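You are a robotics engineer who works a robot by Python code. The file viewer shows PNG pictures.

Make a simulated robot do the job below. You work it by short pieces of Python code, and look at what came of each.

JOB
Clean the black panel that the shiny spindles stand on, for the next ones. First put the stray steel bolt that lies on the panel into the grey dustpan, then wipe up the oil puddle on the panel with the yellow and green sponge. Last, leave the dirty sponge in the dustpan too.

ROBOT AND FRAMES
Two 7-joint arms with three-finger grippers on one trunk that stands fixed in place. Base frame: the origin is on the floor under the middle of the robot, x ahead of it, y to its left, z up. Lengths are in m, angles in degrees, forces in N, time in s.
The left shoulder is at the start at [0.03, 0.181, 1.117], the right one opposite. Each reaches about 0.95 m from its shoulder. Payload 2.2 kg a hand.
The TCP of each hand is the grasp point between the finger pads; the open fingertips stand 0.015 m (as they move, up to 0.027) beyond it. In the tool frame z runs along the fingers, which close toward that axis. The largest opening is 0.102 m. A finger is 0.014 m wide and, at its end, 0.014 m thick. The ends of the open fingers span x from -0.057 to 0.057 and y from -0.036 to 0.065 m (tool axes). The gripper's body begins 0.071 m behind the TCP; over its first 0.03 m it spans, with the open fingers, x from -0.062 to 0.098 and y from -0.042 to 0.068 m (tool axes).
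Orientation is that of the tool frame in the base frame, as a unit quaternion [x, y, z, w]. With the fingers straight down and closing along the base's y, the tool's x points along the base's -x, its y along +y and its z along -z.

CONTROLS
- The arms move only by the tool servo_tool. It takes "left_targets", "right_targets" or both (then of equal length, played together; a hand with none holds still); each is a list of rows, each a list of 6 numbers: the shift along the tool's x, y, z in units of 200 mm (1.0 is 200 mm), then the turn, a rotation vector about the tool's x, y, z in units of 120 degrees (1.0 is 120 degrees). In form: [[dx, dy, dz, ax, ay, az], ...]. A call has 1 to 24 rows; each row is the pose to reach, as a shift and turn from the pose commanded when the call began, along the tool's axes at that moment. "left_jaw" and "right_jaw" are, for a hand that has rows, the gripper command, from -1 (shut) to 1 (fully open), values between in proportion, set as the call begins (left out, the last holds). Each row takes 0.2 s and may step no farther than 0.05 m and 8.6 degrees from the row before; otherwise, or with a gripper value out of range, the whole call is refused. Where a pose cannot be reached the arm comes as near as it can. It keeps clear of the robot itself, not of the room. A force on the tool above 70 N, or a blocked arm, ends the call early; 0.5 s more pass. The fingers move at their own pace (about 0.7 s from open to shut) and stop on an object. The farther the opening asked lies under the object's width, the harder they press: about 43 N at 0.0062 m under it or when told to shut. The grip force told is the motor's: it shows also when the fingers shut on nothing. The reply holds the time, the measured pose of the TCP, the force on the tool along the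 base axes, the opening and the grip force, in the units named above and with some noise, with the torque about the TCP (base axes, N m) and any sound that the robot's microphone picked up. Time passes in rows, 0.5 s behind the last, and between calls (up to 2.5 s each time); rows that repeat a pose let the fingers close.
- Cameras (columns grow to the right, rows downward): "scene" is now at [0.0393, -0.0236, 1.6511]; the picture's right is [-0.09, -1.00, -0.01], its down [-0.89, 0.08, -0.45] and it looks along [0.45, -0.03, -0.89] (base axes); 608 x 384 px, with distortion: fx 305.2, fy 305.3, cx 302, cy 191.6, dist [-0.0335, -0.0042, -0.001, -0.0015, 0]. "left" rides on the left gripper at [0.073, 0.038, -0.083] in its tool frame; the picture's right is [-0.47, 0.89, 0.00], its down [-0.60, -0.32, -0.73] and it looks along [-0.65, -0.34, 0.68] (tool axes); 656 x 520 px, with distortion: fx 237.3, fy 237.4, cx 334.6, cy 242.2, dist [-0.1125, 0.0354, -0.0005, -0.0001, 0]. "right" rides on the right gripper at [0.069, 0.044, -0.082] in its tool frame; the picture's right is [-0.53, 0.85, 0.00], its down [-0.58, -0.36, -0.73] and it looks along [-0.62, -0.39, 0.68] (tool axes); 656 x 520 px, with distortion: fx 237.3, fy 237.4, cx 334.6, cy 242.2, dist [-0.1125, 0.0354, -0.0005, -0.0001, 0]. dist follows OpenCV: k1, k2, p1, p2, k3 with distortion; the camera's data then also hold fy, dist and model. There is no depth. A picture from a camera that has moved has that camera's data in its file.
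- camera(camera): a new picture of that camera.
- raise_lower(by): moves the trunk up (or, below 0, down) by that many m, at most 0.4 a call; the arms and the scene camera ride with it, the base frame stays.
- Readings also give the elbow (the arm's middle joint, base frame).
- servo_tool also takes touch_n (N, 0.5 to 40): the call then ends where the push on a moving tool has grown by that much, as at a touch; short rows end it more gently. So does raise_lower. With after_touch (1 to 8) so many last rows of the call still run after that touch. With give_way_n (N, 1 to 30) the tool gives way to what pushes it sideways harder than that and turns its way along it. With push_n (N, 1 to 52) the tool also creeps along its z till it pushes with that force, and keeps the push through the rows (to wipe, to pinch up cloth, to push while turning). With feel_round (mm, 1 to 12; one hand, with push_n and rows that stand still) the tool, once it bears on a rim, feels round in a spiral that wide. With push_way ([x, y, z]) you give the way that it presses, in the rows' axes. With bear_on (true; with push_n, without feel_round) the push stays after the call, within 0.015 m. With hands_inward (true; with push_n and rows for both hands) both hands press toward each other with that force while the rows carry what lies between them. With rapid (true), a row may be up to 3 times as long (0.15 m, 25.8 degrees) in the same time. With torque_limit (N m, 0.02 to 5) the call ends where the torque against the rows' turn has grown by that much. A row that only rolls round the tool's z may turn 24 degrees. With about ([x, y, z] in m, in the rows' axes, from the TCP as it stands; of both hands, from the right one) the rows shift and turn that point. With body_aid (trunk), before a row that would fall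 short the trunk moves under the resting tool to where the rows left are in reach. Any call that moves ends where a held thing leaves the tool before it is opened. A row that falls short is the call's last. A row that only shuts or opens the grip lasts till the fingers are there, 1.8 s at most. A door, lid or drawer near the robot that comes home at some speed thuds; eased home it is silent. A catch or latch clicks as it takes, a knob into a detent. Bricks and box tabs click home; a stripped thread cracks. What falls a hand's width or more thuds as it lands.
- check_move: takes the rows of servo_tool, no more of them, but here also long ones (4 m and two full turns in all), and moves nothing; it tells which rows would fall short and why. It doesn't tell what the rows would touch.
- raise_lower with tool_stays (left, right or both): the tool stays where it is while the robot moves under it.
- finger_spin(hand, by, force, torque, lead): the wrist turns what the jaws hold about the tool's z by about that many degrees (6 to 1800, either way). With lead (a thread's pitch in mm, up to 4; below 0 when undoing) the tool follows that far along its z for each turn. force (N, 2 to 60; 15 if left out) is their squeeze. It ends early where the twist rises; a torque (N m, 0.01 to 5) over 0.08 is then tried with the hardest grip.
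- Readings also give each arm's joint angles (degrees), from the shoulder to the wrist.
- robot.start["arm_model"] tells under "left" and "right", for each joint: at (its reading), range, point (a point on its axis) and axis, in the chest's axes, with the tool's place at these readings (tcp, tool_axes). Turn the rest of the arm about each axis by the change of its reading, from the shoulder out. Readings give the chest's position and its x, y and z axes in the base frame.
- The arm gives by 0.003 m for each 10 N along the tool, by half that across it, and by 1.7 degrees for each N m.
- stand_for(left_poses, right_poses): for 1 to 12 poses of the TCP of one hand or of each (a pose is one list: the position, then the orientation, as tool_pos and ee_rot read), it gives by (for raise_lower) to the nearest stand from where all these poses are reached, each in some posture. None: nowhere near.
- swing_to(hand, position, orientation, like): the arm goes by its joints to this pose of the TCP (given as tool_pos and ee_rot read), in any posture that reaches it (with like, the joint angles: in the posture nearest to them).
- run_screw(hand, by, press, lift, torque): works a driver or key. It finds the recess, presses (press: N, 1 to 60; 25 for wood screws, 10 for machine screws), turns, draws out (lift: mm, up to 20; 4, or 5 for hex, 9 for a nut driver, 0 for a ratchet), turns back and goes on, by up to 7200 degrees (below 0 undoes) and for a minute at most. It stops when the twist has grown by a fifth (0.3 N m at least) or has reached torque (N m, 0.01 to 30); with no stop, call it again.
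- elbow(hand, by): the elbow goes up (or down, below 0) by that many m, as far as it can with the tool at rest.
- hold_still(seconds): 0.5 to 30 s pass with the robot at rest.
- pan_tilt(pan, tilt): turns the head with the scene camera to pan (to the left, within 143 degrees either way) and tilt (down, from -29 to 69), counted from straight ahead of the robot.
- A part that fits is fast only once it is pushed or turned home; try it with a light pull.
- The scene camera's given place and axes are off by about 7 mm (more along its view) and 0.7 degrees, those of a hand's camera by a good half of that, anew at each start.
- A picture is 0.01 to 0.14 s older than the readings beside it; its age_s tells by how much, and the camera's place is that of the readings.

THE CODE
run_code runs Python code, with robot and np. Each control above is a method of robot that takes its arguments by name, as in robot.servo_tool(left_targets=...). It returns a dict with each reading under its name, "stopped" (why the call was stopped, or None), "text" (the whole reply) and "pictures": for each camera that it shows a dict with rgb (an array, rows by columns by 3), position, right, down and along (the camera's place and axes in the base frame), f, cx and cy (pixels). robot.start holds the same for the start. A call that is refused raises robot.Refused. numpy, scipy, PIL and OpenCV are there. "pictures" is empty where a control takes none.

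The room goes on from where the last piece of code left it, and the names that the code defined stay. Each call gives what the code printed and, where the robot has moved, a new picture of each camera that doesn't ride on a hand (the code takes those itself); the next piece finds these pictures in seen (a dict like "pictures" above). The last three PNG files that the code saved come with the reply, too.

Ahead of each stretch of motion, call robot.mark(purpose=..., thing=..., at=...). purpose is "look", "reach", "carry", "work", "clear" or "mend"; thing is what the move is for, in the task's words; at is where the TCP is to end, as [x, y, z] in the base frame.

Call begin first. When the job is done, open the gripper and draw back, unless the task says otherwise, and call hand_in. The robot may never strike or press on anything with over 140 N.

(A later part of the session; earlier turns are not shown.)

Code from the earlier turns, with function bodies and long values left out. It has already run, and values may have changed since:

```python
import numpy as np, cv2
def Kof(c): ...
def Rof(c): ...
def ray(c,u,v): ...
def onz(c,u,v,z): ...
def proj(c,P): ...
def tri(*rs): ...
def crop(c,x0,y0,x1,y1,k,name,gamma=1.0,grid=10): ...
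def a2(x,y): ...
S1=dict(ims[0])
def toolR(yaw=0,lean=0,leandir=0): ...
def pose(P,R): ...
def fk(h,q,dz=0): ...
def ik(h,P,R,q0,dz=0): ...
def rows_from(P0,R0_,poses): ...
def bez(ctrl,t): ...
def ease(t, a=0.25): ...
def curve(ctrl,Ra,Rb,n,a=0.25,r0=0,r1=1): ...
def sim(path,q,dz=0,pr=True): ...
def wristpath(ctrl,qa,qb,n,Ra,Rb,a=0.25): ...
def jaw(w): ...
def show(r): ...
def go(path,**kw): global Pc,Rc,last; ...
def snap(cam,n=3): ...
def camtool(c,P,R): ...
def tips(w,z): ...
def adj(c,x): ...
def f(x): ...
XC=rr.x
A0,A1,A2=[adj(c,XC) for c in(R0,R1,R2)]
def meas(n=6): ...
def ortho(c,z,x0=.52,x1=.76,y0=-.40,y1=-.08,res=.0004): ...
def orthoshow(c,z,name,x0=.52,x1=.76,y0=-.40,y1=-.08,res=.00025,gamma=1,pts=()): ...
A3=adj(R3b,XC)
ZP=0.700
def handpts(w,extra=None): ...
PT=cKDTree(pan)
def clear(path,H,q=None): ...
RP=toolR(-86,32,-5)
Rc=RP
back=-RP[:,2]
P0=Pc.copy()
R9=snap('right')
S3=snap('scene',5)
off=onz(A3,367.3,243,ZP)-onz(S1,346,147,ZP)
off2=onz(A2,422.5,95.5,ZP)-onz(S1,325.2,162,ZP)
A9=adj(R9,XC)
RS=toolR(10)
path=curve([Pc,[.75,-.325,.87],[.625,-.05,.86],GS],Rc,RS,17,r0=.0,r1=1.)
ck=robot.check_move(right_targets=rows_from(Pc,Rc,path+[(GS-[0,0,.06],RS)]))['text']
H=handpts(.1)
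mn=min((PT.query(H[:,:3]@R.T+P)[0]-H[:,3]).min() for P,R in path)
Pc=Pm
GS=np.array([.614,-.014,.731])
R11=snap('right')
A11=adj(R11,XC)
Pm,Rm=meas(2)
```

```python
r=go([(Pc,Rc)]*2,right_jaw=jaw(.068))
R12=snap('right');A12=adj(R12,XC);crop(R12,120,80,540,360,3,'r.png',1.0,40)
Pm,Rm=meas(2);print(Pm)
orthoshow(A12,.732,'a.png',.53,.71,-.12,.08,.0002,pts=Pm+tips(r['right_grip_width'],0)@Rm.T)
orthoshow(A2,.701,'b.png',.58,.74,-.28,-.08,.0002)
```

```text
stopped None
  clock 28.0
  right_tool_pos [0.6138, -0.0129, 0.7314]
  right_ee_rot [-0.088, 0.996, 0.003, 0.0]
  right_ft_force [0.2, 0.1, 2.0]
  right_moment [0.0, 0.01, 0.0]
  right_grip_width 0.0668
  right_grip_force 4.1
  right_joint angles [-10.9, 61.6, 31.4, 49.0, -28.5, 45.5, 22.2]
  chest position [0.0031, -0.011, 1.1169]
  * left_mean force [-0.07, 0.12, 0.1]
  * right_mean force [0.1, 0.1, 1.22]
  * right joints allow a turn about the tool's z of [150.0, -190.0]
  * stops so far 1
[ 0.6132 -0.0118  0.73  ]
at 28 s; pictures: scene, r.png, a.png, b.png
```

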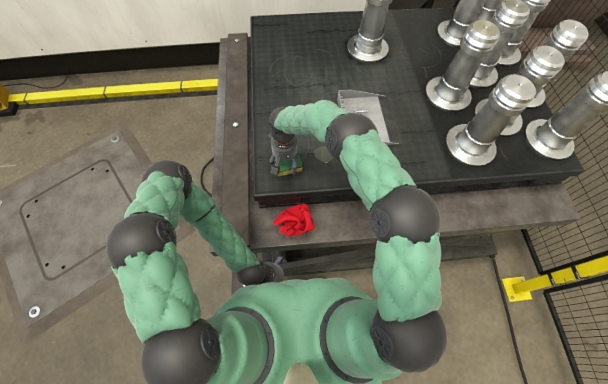

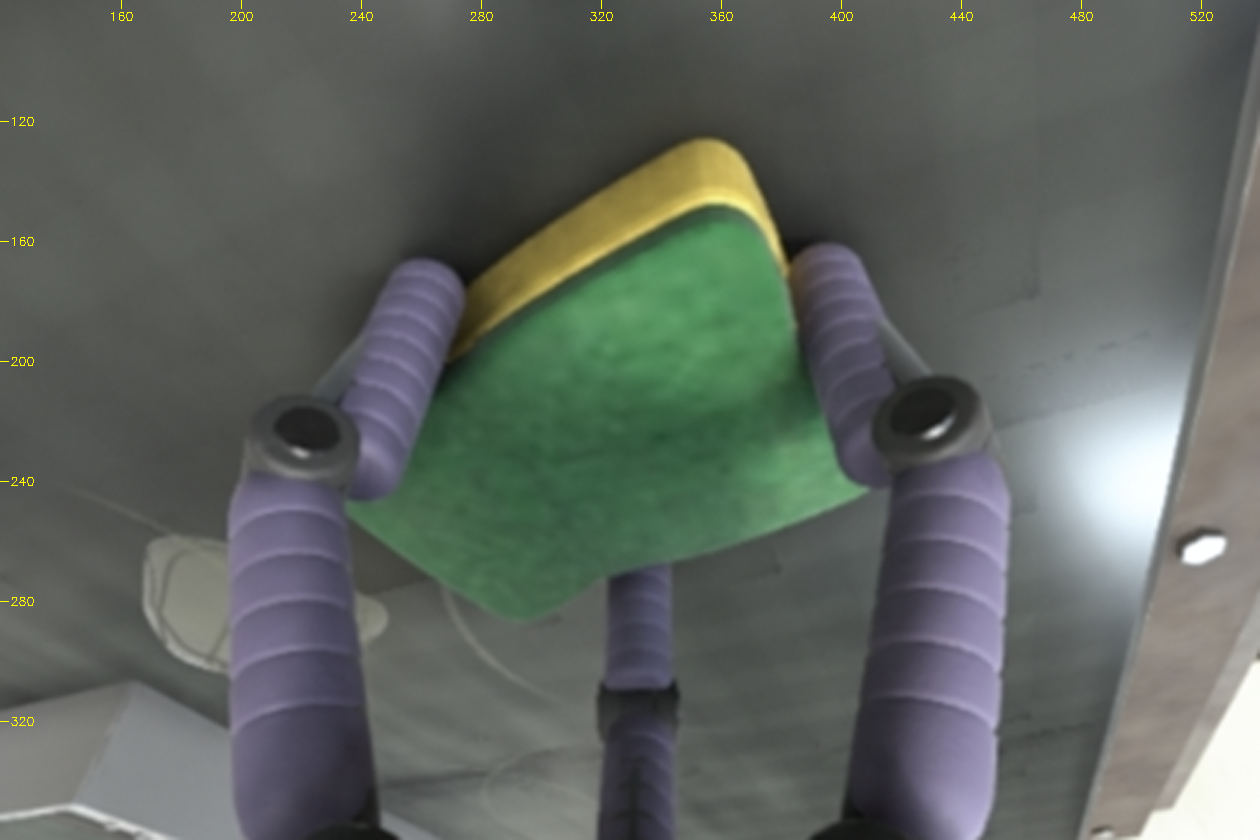

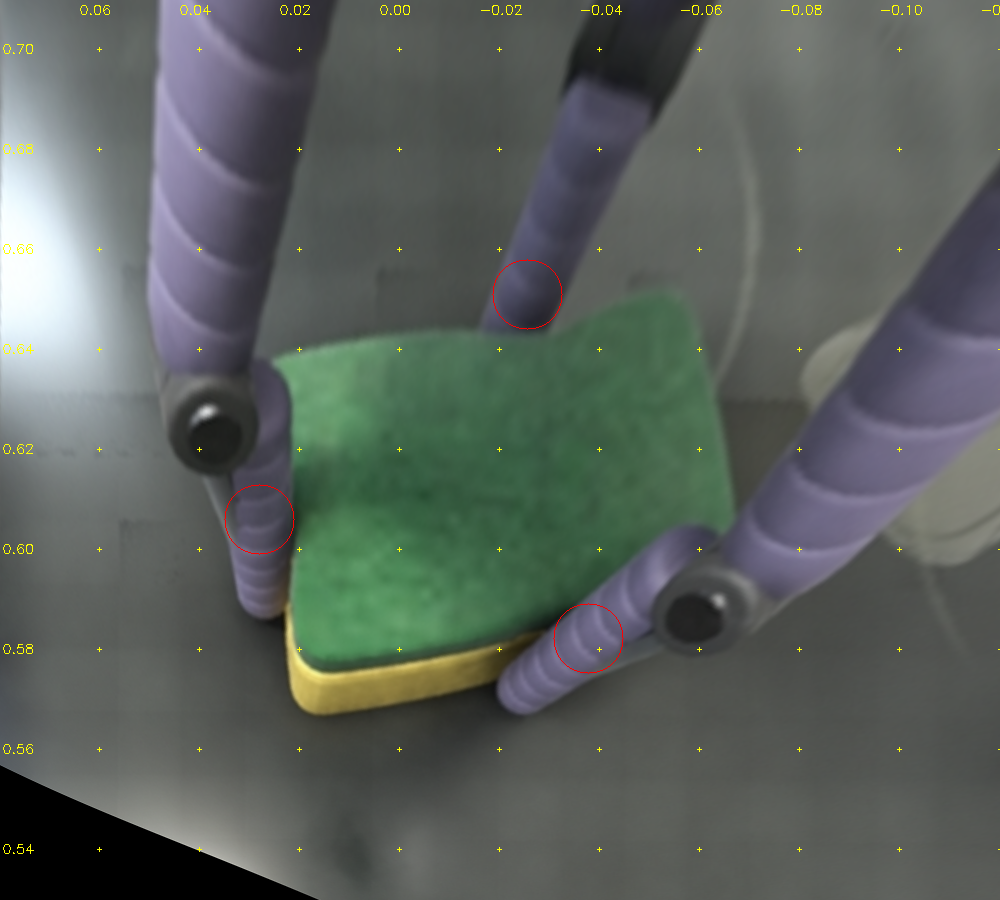

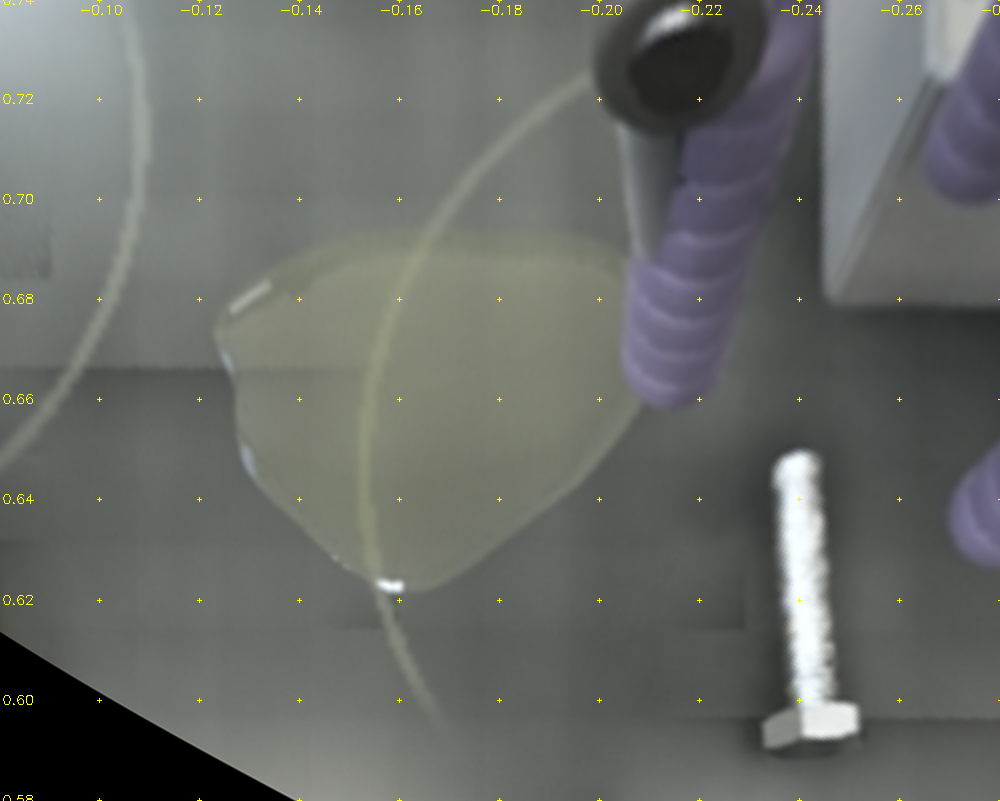

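```python
sp=np.array([[x,y,z,0] for x in np.linspace(-.032,.032,5) for y in np.linspace(-.055,.039,7) for z in(.0,.017,.034)])
GW=np.array([.70,-.163,.748]);RW=toolR(0)
path=[(Pc,Rc)]+curve([Pc,Pc+[0,0,.045],GW+[-.01,.02,.03],GW],Rc,RW,10,a=.3,r0=.1)
clear(path+[(GW-[0,0,.02],RW)],handpts(.055,sp))
ck=robot.check_move(right_targets=rows_from(Pc,Rc,path+[(GW-[0,0,.025],RW)]))['text'];print(ck)
if ck.startswith('every'):
    robot.mark(purpose='carry',thing='yellow and green sponge to the oil puddle',at=[.70,-.163,.732])
    r=go(path,right_jaw=jaw(.056))
    R13=snap('right');A13=adj(R13,XC);crop(R13,0,0,656,520,2,'r.png',1.0,40)
```

```text
[ 0.614 -0.014  0.731] pan 0.135 floor -0.003 step 0.000 0.0 [-10.  61.  31.  49. -28.  45.  21.] 0.0 0.628
[ 0.6143 -0.0145  0.7355] pan 0.136 floor 0.002 step 0.005 0.0 [-10.  61.  31.  49. -28.  46.  21.] 0.0 0.627
[ 0.6179 -0.0205  0.747 ] pan 0.134 floor 0.013 step 0.013 0.0 [-10.  60.  31.  50. -28.  46.  20.] 0.0 0.626
[ 0.6278 -0.0375  0.7582] pan 0.123 floor 0.024 step 0.023 1.3 [ -9.  59.  30.  50. -27.  48.  20.] 0.0 0.629
[ 0.6412 -0.0603  0.765 ] pan 0.108 floor 0.031 step 0.027 1.6 [ -7.  59.  29.  49. -27.  49.  18.] 0.0 0.635
[ 0.6549 -0.0838  0.7678] pan 0.091 floor 0.034 step 0.027 1.6 [ -5.  60.  27.  47. -26.  51.  17.] 0.0 0.644
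[ 0.6686 -0.1074  0.7676] pan 0.077 floor 0.034 step 0.027 1.6 [ -3.  62.  25.  44. -26.  53.  15.] 0.0 0.654
[ 0.6821 -0.1309  0.7644] pan 0.061 floor 0.030 step 0.027 1.6 [ -0.  65.  22.  42. -25.  54.  13.] 0.0 0.666
[ 0.6929 -0.1499  0.7582] pan 0.042 floor 0.024 step 0.023 1.3 [  1.  68.  20.  39. -24.  56.  12.] 0.0 0.676
[ 0.6986 -0.1602  0.7513] pan 0.032 floor 0.017 step 0.014 0.8 [  2.  70.  18.  37. -24.  57.  11.] 0.0 0.683
[ 0.7   -0.163  0.748] pan 0.029 floor 0.014 step 0.005 0.3 [  3.  71.  18.  36. -24.  57.  11.] 0.0 0.685
[ 0.7   -0.163  0.728] pan 0.029 floor -0.006 step 0.020 0.0 [  3.  74.  17.  34. -24.  56.  11.] 0.0 0.689
every row is in reach
stopped None
  clock 31.3
  right_tool_pos [0.7003, -0.1637, 0.7455]
  right_ee_rot [0.0, 1.0, -0.001, 0.0]
  right_ft_force [0.1, -0.2, -0.6]
  right_moment [0.0, 0.02, -0.01]
  right_grip_width 0.0529
  right_grip_force 6.8
  right_joint angles [1.8, 70.5, 18.4, 36.5, -25.1, 56.4, 12.6]
  chest position [0.0036, -0.0115, 1.1169]
  * right joints allow a turn about the tool's z of [160.0, -180.0]
  * stops so far 1
at 31 s; pictures: scene, r.png
```

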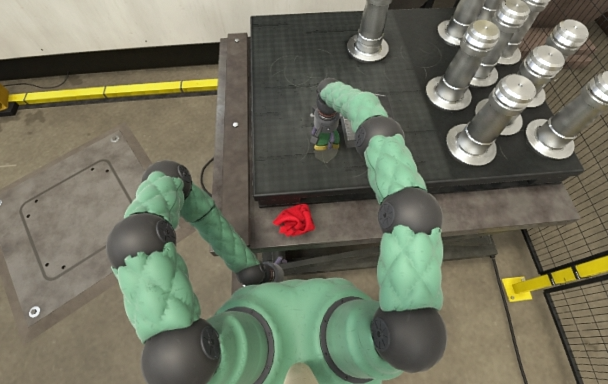

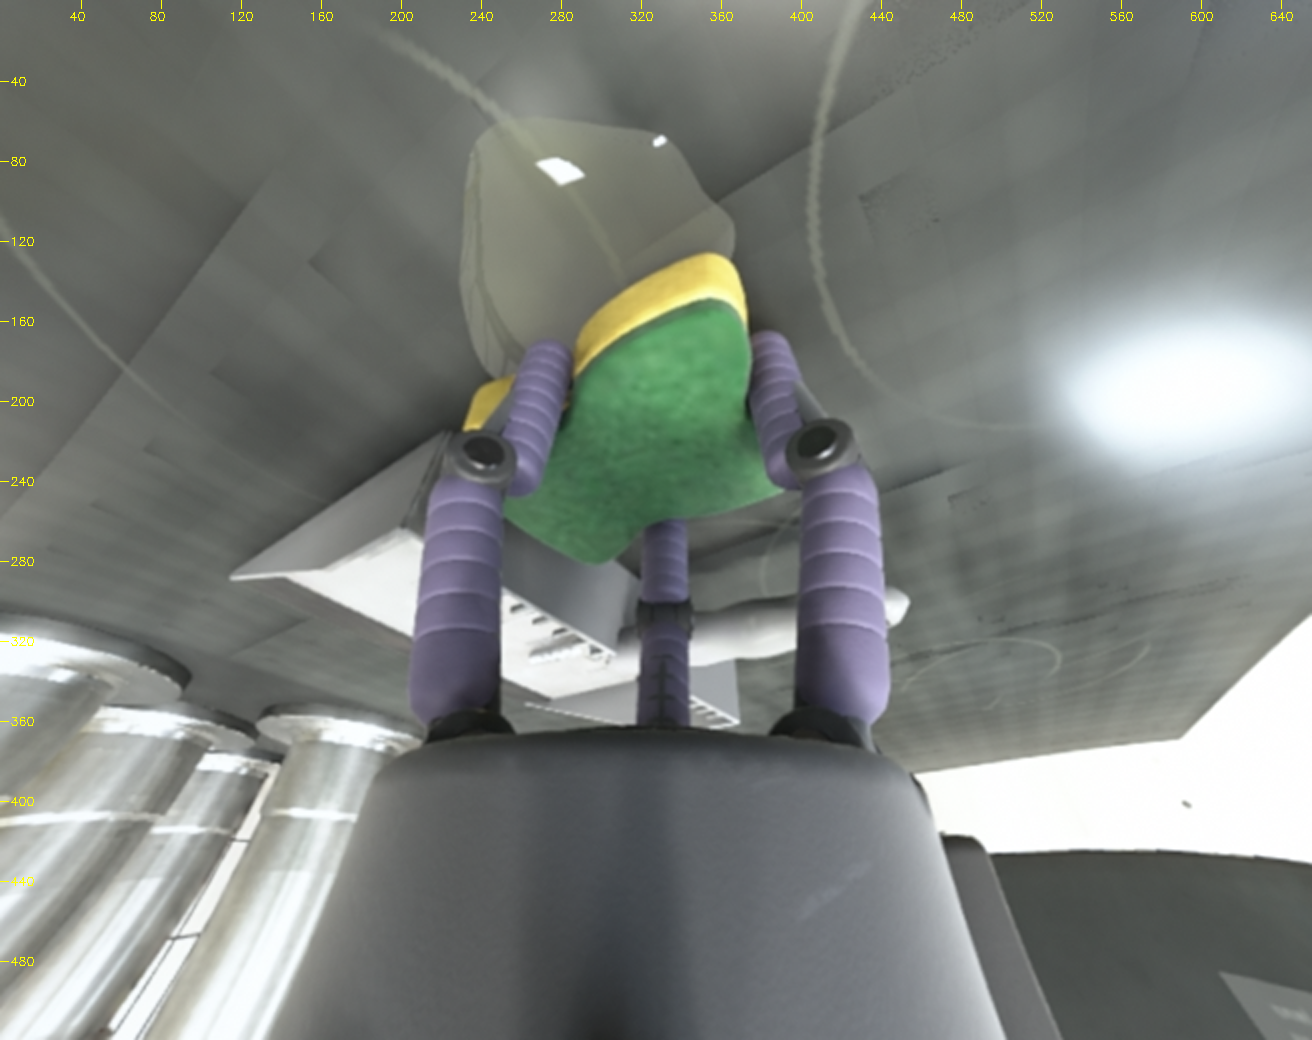

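```python
Pm,Rm=meas(2);print(Pm)
Pc=np.array([.70,-.1633,(Pm[2]+.7455)/2])
robot.mark(purpose='work',thing='oil puddle, wiped with the sponge',at=[.585,-.162,.729])
zs=[.741,.737,.734,.732,.7305,.729,.7275]
r=go([(np.array([.70,-.162,z]),RW) for z in zs],touch_n=4.5)
R14=snap('right');crop(R14,120,20,540,360,3,'r.png',1.0,40)
print(meas(1)[0])
```

```text
[ 0.7003 -0.1604  0.7466]
stopped stopped in row 7 (right hand): the force on the tool changed by as much as was asked; the commanded pose now lies on the row's line, as far along as the tool got
  clock 33.6
  right_tool_pos [0.7006, -0.1611, 0.7321]
  right_ee_rot [0.0, 1.0, -0.001, 0.001]
  right_ft_force [0.5, -0.4, 1.9]
  right_moment [0.01, -0.01, -0.02]
  right_grip_width 0.0529
  right_grip_force 6.9
  right_joint angles [2.1, 72.5, 17.9, 35.3, -25.3, 55.9, 12.5]
  chest position [0.0033, -0.0114, 1.1169]
  * right joints allow a turn about the tool's z of [160.0, -180.0]
  * stops so far 1
  * stopped in row 7 (right hand) the force on the tool changed by as much as was asked; the commanded pose now lies on the row's line, as far along as the tool got
[ 0.6994 -0.1606  0.7326]
at 34 s; pictures: scene, r.png
```

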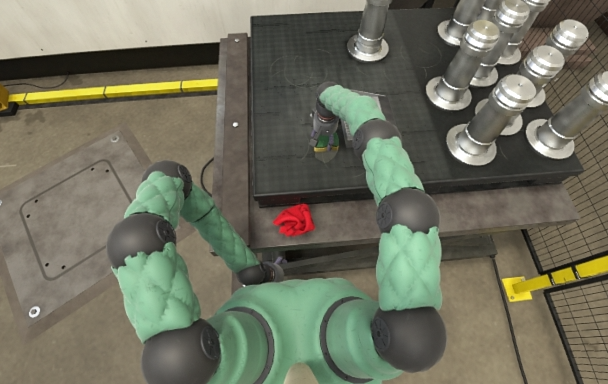

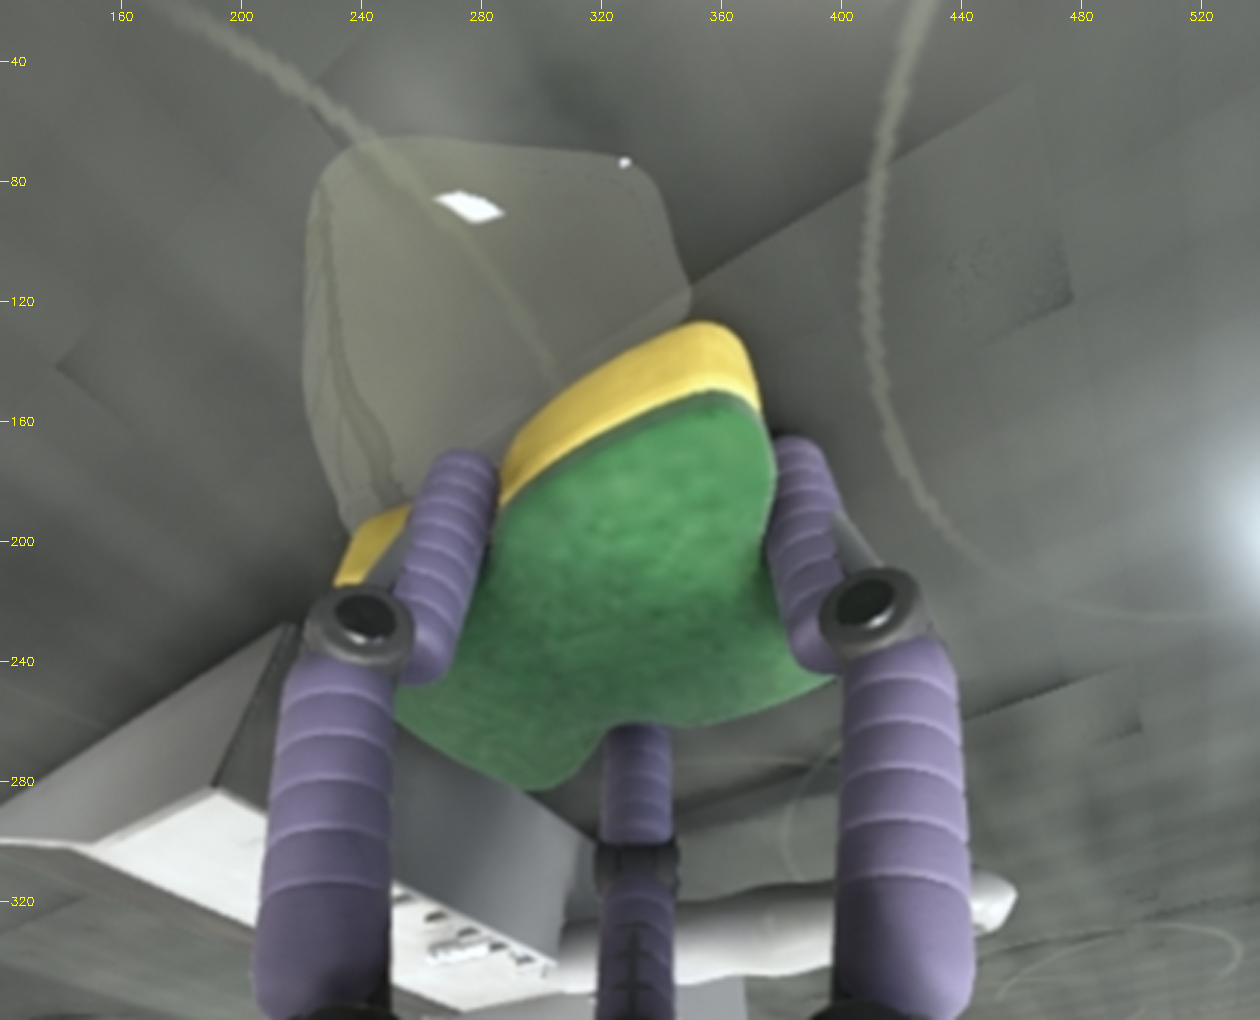

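```python
Pc=np.array([.70,-.161,.7323]);Rc=RW
path=[]
for i in range(1,25):
    a=2*np.pi*i/24
    path.append((np.array([.65+.05*np.cos(a),-.161-.008*np.sin(a),Pc[2]]),RW))
robot.mark(purpose='work',thing='oil puddle, wiped with the sponge',at=[.70,-.161,.73])
r=go(path,push_n=5)
R15=snap('right');A15=adj(R15,XC);crop(R15,0,0,656,520,2,'r.png',1.0,40)
orthoshow(A15,.701,'b.png',.54,.74,-.28,-.06,.0002)
```

```text
stopped None
  clock 38.8
  right_tool_pos [0.6998, -0.1597, 0.7302]
  right_ee_rot [0.001, 1.0, 0.003, 0.001]
  right_ft_force [-2.7, 0.3, 4.1]
  right_moment [0.05, 0.07, 0.01]
  right_grip_width 0.0529
  right_grip_force 7.2
  right_joint angles [2.2, 72.7, 17.8, 35.4, -24.7, 55.7, 12.2]
  chest position [0.003, -0.0112, 1.1169]
  * right joints allow a turn about the tool's z of [160.0, -180.0]
  * stops so far 1
at 39 s; pictures: scene, r.png, b.png
```

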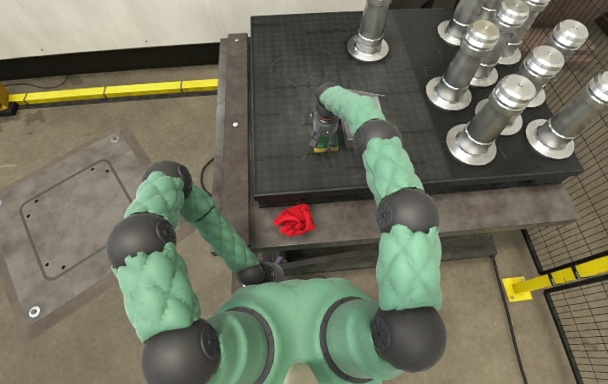

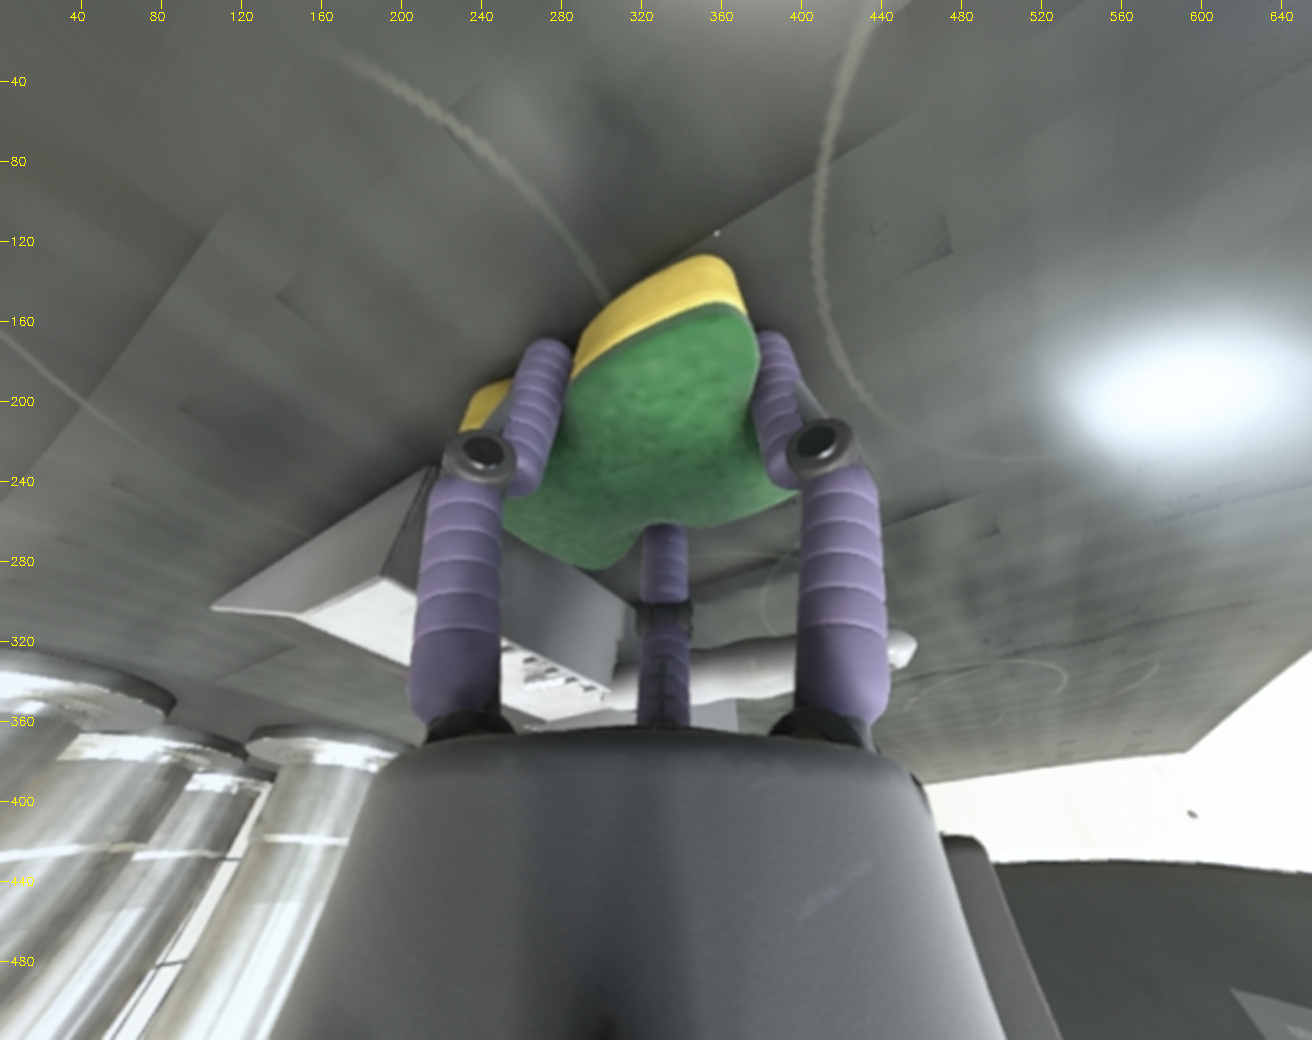

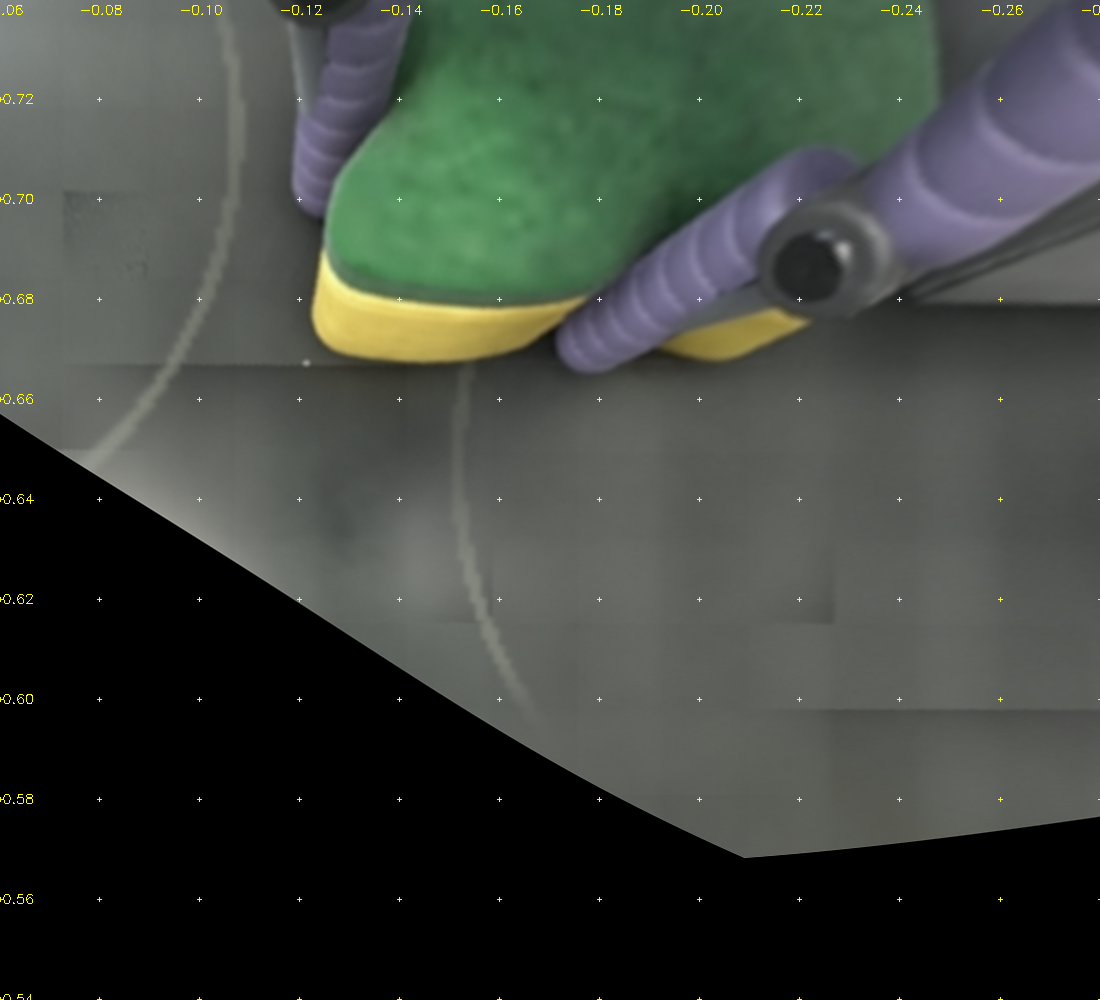

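```python
def enh(c,x0,y0,x1,y1,k,name,lo=50,hi=150):
    d=dict(c);d['rgb']=(np.clip((c['rgb'].astype(float)-lo)/(hi-lo),0,1)*255).astype(np.uint8);crop(d,x0,y0,x1,y1,k,name,1.0,20)
R15=snap('right',8)
enh(R15,180,10,440,240,5,'r.png',45,140)
S4=snap('scene',8);enh(S4,280,115,380,195,12,'a.png',35,130)
```

```text
at 39 s; pictures: r.png, a.png
```

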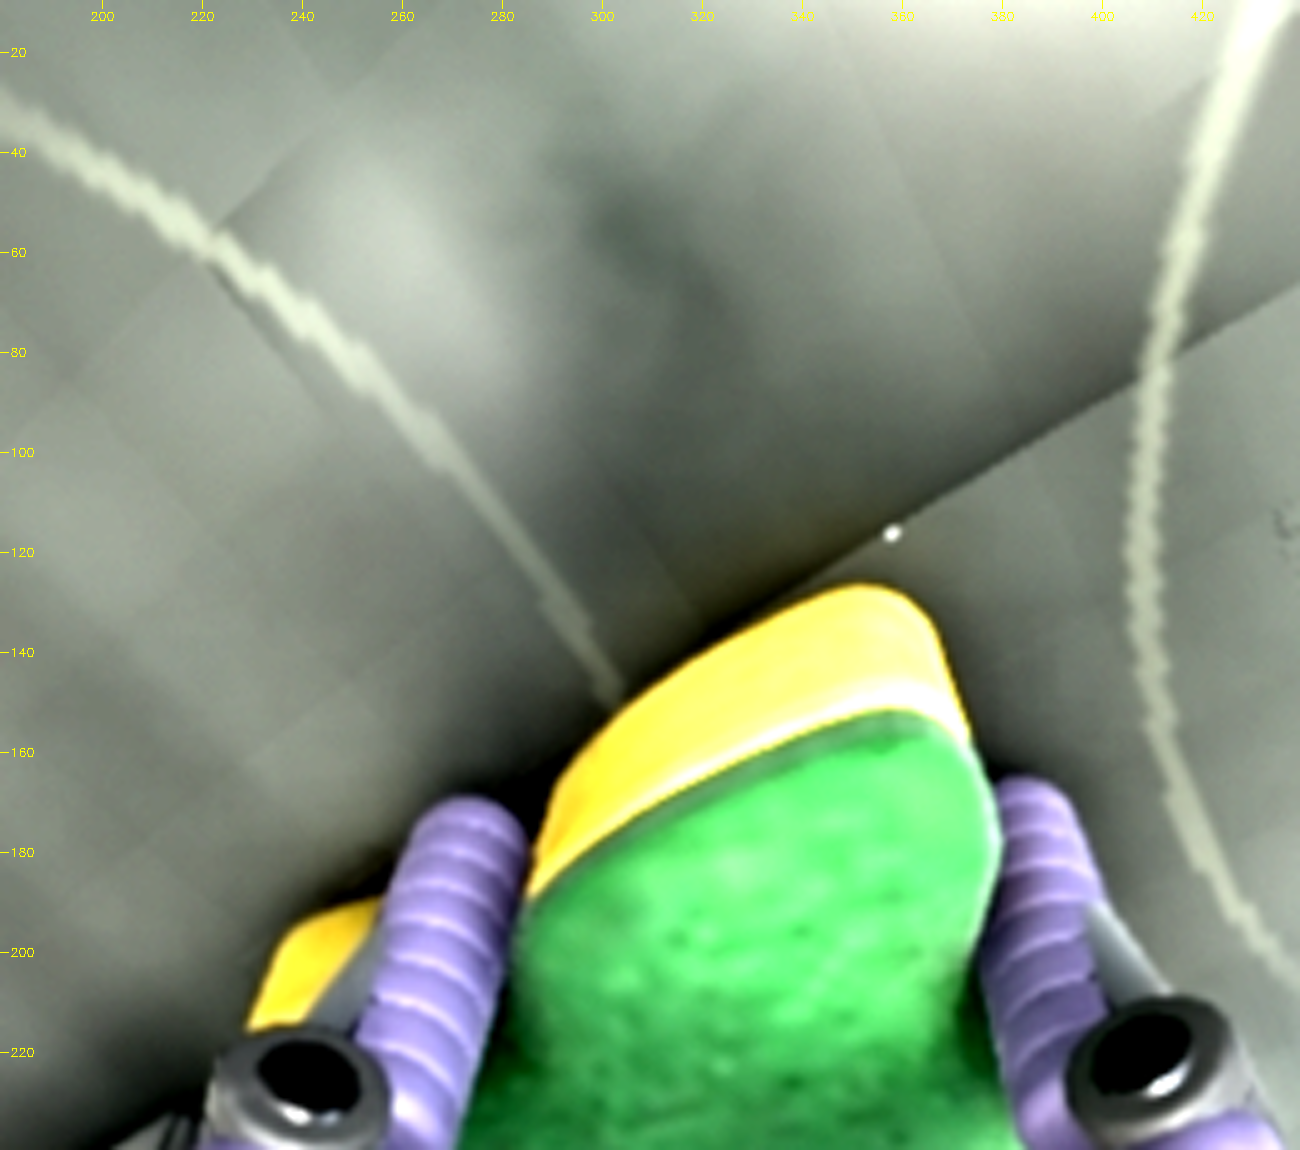

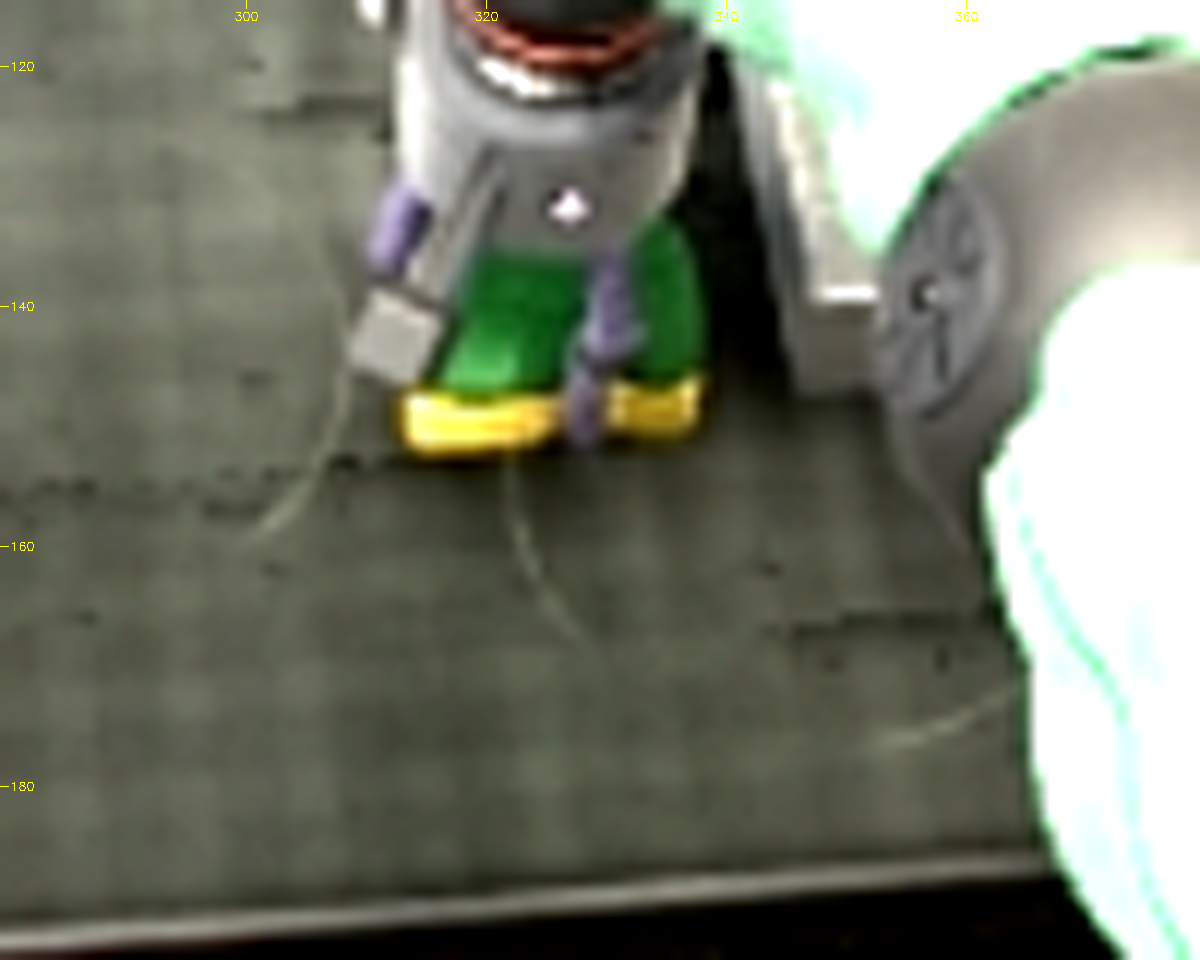

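```python
from scipy.interpolate import CubicSpline
Pc=np.array([.70,-.160,.7302]);Rc=RW
wp=np.array([[.70,-.160],[.693,-.135],[.66,-.120],[.622,-.132],[.612,-.155],[.632,-.173],[.67,-.176],[.705,-.174]])
d=np.r_[0,np.cumsum(np.linalg.norm(np.diff(wp,axis=0),axis=1))];cs=CubicSpline(d,wp)
path=[(np.r_[cs(ease(i/22,.1)*d[-1]),Pc[2]],RW) for i in range(1,23)]
print(np.array([p_[0] for p_ in path]).min(0))
robot.mark(purpose='work',thing='oil puddle, wiped with the sponge',at=[.705,-.174,.73])
r=go(path,push_n=5)
R16=snap('right',8);A16=adj(R16,XC);enh(R16,140,0,500,280,4,'r.png',45,150)
```

```text
[ 0.6118 -0.1768  0.7302]
stopped None
  clock 43.6
  right_tool_pos [0.7045, -0.1755, 0.7295]
  right_ee_rot [0.0, 1.0, 0.002, 0.0]
  right_ft_force [-2.8, -0.4, 4.7]
  right_moment [-0.01, 0.07, -0.02]
  right_grip_width 0.0529
  right_grip_force 7.6
  right_joint angles [3.4, 74.1, 16.1, 34.2, -24.4, 56.8, 10.4]
  chest position [0.0029, -0.0113, 1.1169]
  * right joints allow a turn about the tool's z of [160.0, -180.0]
  * stops so far 1
at 44 s; pictures: scene, r.png
```

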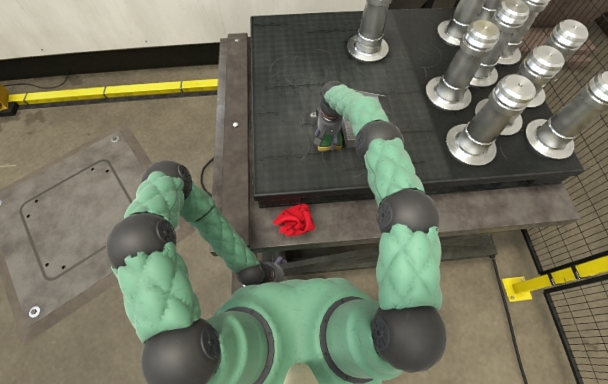

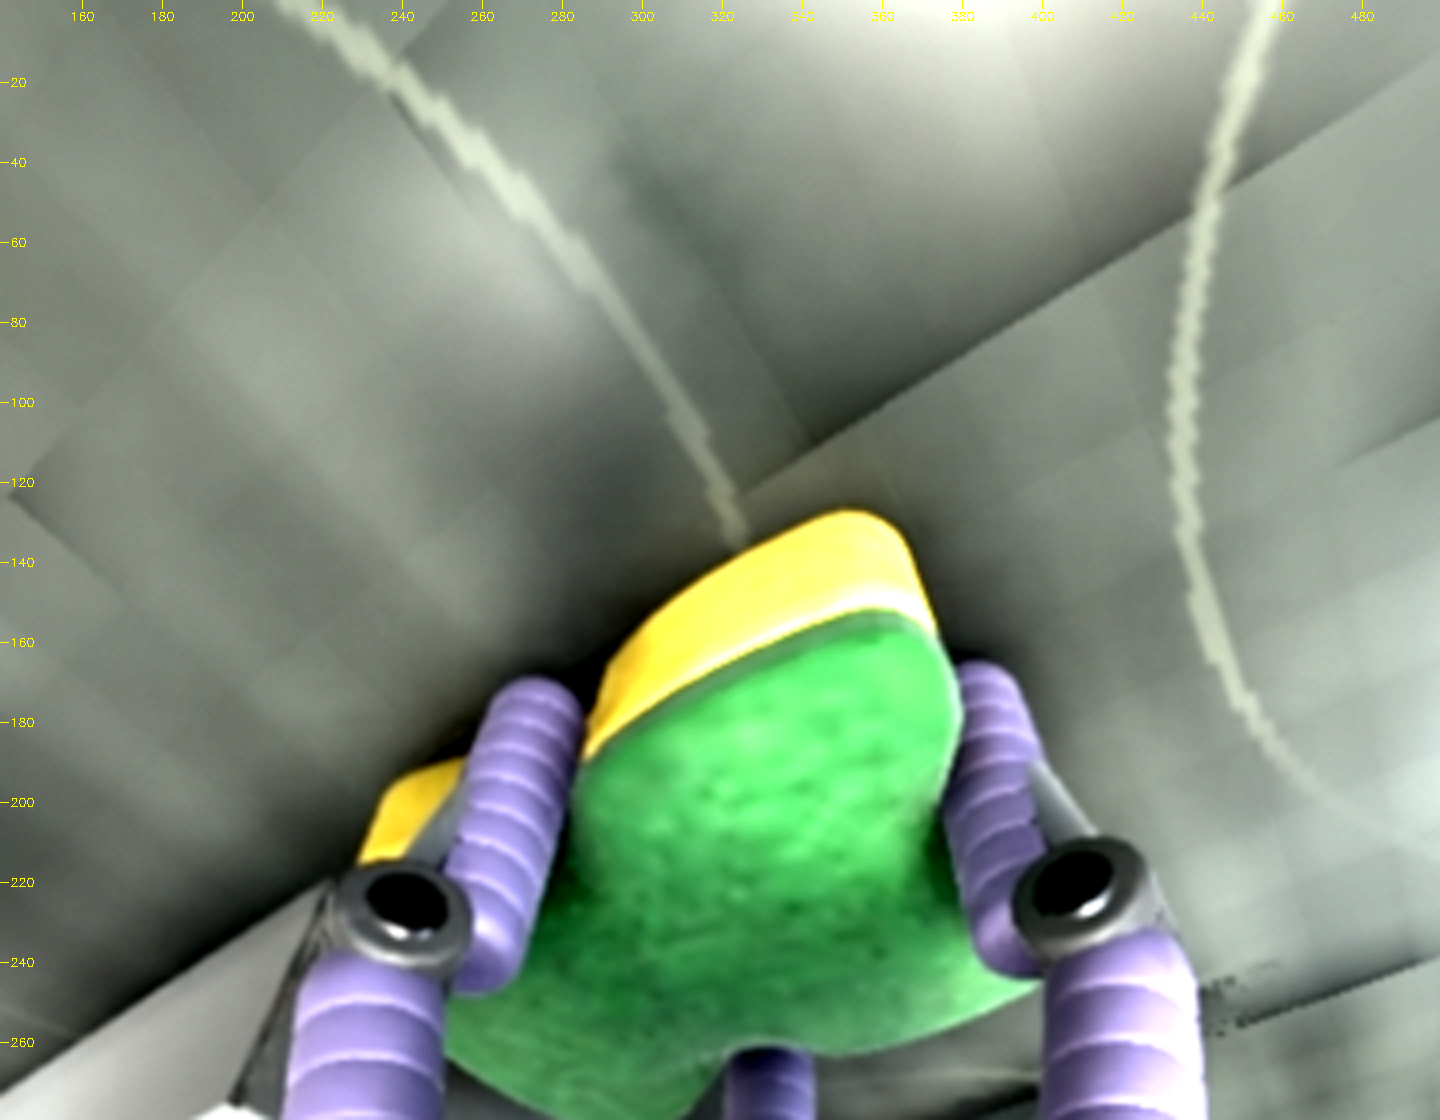

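```python
Rc=RW
GL=np.array([.708,-.185,.805]);RLf=toolR(0,4,-10)
RD=toolR(0,12,-5);GD=np.array([.752,-.333,.742])
path=curve([Pc,Pc+[0,.004,.05],GL],Rc,RLf,5,r0=.2)
clear(path,handpts(.053,sp))
print('place');clear([(GD,RD)],handpts(.053,sp));clear([(GD,RD)],handpts(.088))
ck=robot.check_move(right_targets=rows_from(Pc,Rc,path+[(GD+[0,0,.08],RD),(GD-[0,0,.008],RD)]))['text'];print(ck)
robot.mark(purpose='carry',thing='dirty sponge into the dustpan',at=[float(x) for x in GD])
r=go(path)
R17=snap('right',8);A17=adj(R17,XC);enh(R17,140,0,500,280,4,'r.png',45,160)
orthoshow(A17,.701,'b.png',.56,.78,-.28,-.06,.0002)
```

```text
[ 0.7045 -0.175   0.7377] pan 0.017 floor 0.004 step 0.008 0.0 [  4.  74.  16.  34. -24.  57.   9.] 0.0 0.691
[ 0.7048 -0.1747  0.7578] pan 0.017 floor 0.023 step 0.020 0.8 [  3.  70.  17.  37. -24.  57.  10.] 0.0 0.684
[ 0.7056 -0.1766  0.7782] pan 0.015 floor 0.043 step 0.021 1.3 [  3.  66.  19.  40. -25.  55.  11.] 0.0 0.676
[ 0.7071 -0.1816  0.7975] pan 0.016 floor 0.061 step 0.020 1.3 [  2.  62.  20.  42. -25.  54.  12.] 0.0 0.67
[ 0.708 -0.185  0.805] pan 0.021 floor 0.068 step 0.008 0.5 [  3.  61.  20.  42. -26.  54.  12.] 0.0 0.668
place
[ 0.752 -0.333  0.742] pan 0.023 floor 0.001 step 0.165 12.0 [ 16.  76.  10.  28. -22.  50.  -6.] 0.0 0.707
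[ 0.752 -0.333  0.742] pan 0.013 floor 0.015 step 0.165 12.0 [ 16.  76.  10.  28. -22.  50.  -6.] 0.0 0.707
every row is in reach
stopped None
  clock 45.1
  right_tool_pos [0.707, -0.1856, 0.8025]
  right_ee_rot [0.001, 0.999, -0.003, 0.033]
  right_ft_force [-0.3, -0.1, 0.1]
  right_moment [0.0, 0.01, 0.01]
  right_grip_width 0.0529
  right_grip_force 6.7
  right_joint angles [1.8, 60.2, 20.9, 43.2, -26.2, 53.7, 12.9]
  chest position [0.0024, -0.0111, 1.1167]
  * right joints allow a turn about the tool's z of [160.0, -180.0]
  * stops so far 1
at 45 s; pictures: scene, r.png, b.png
```

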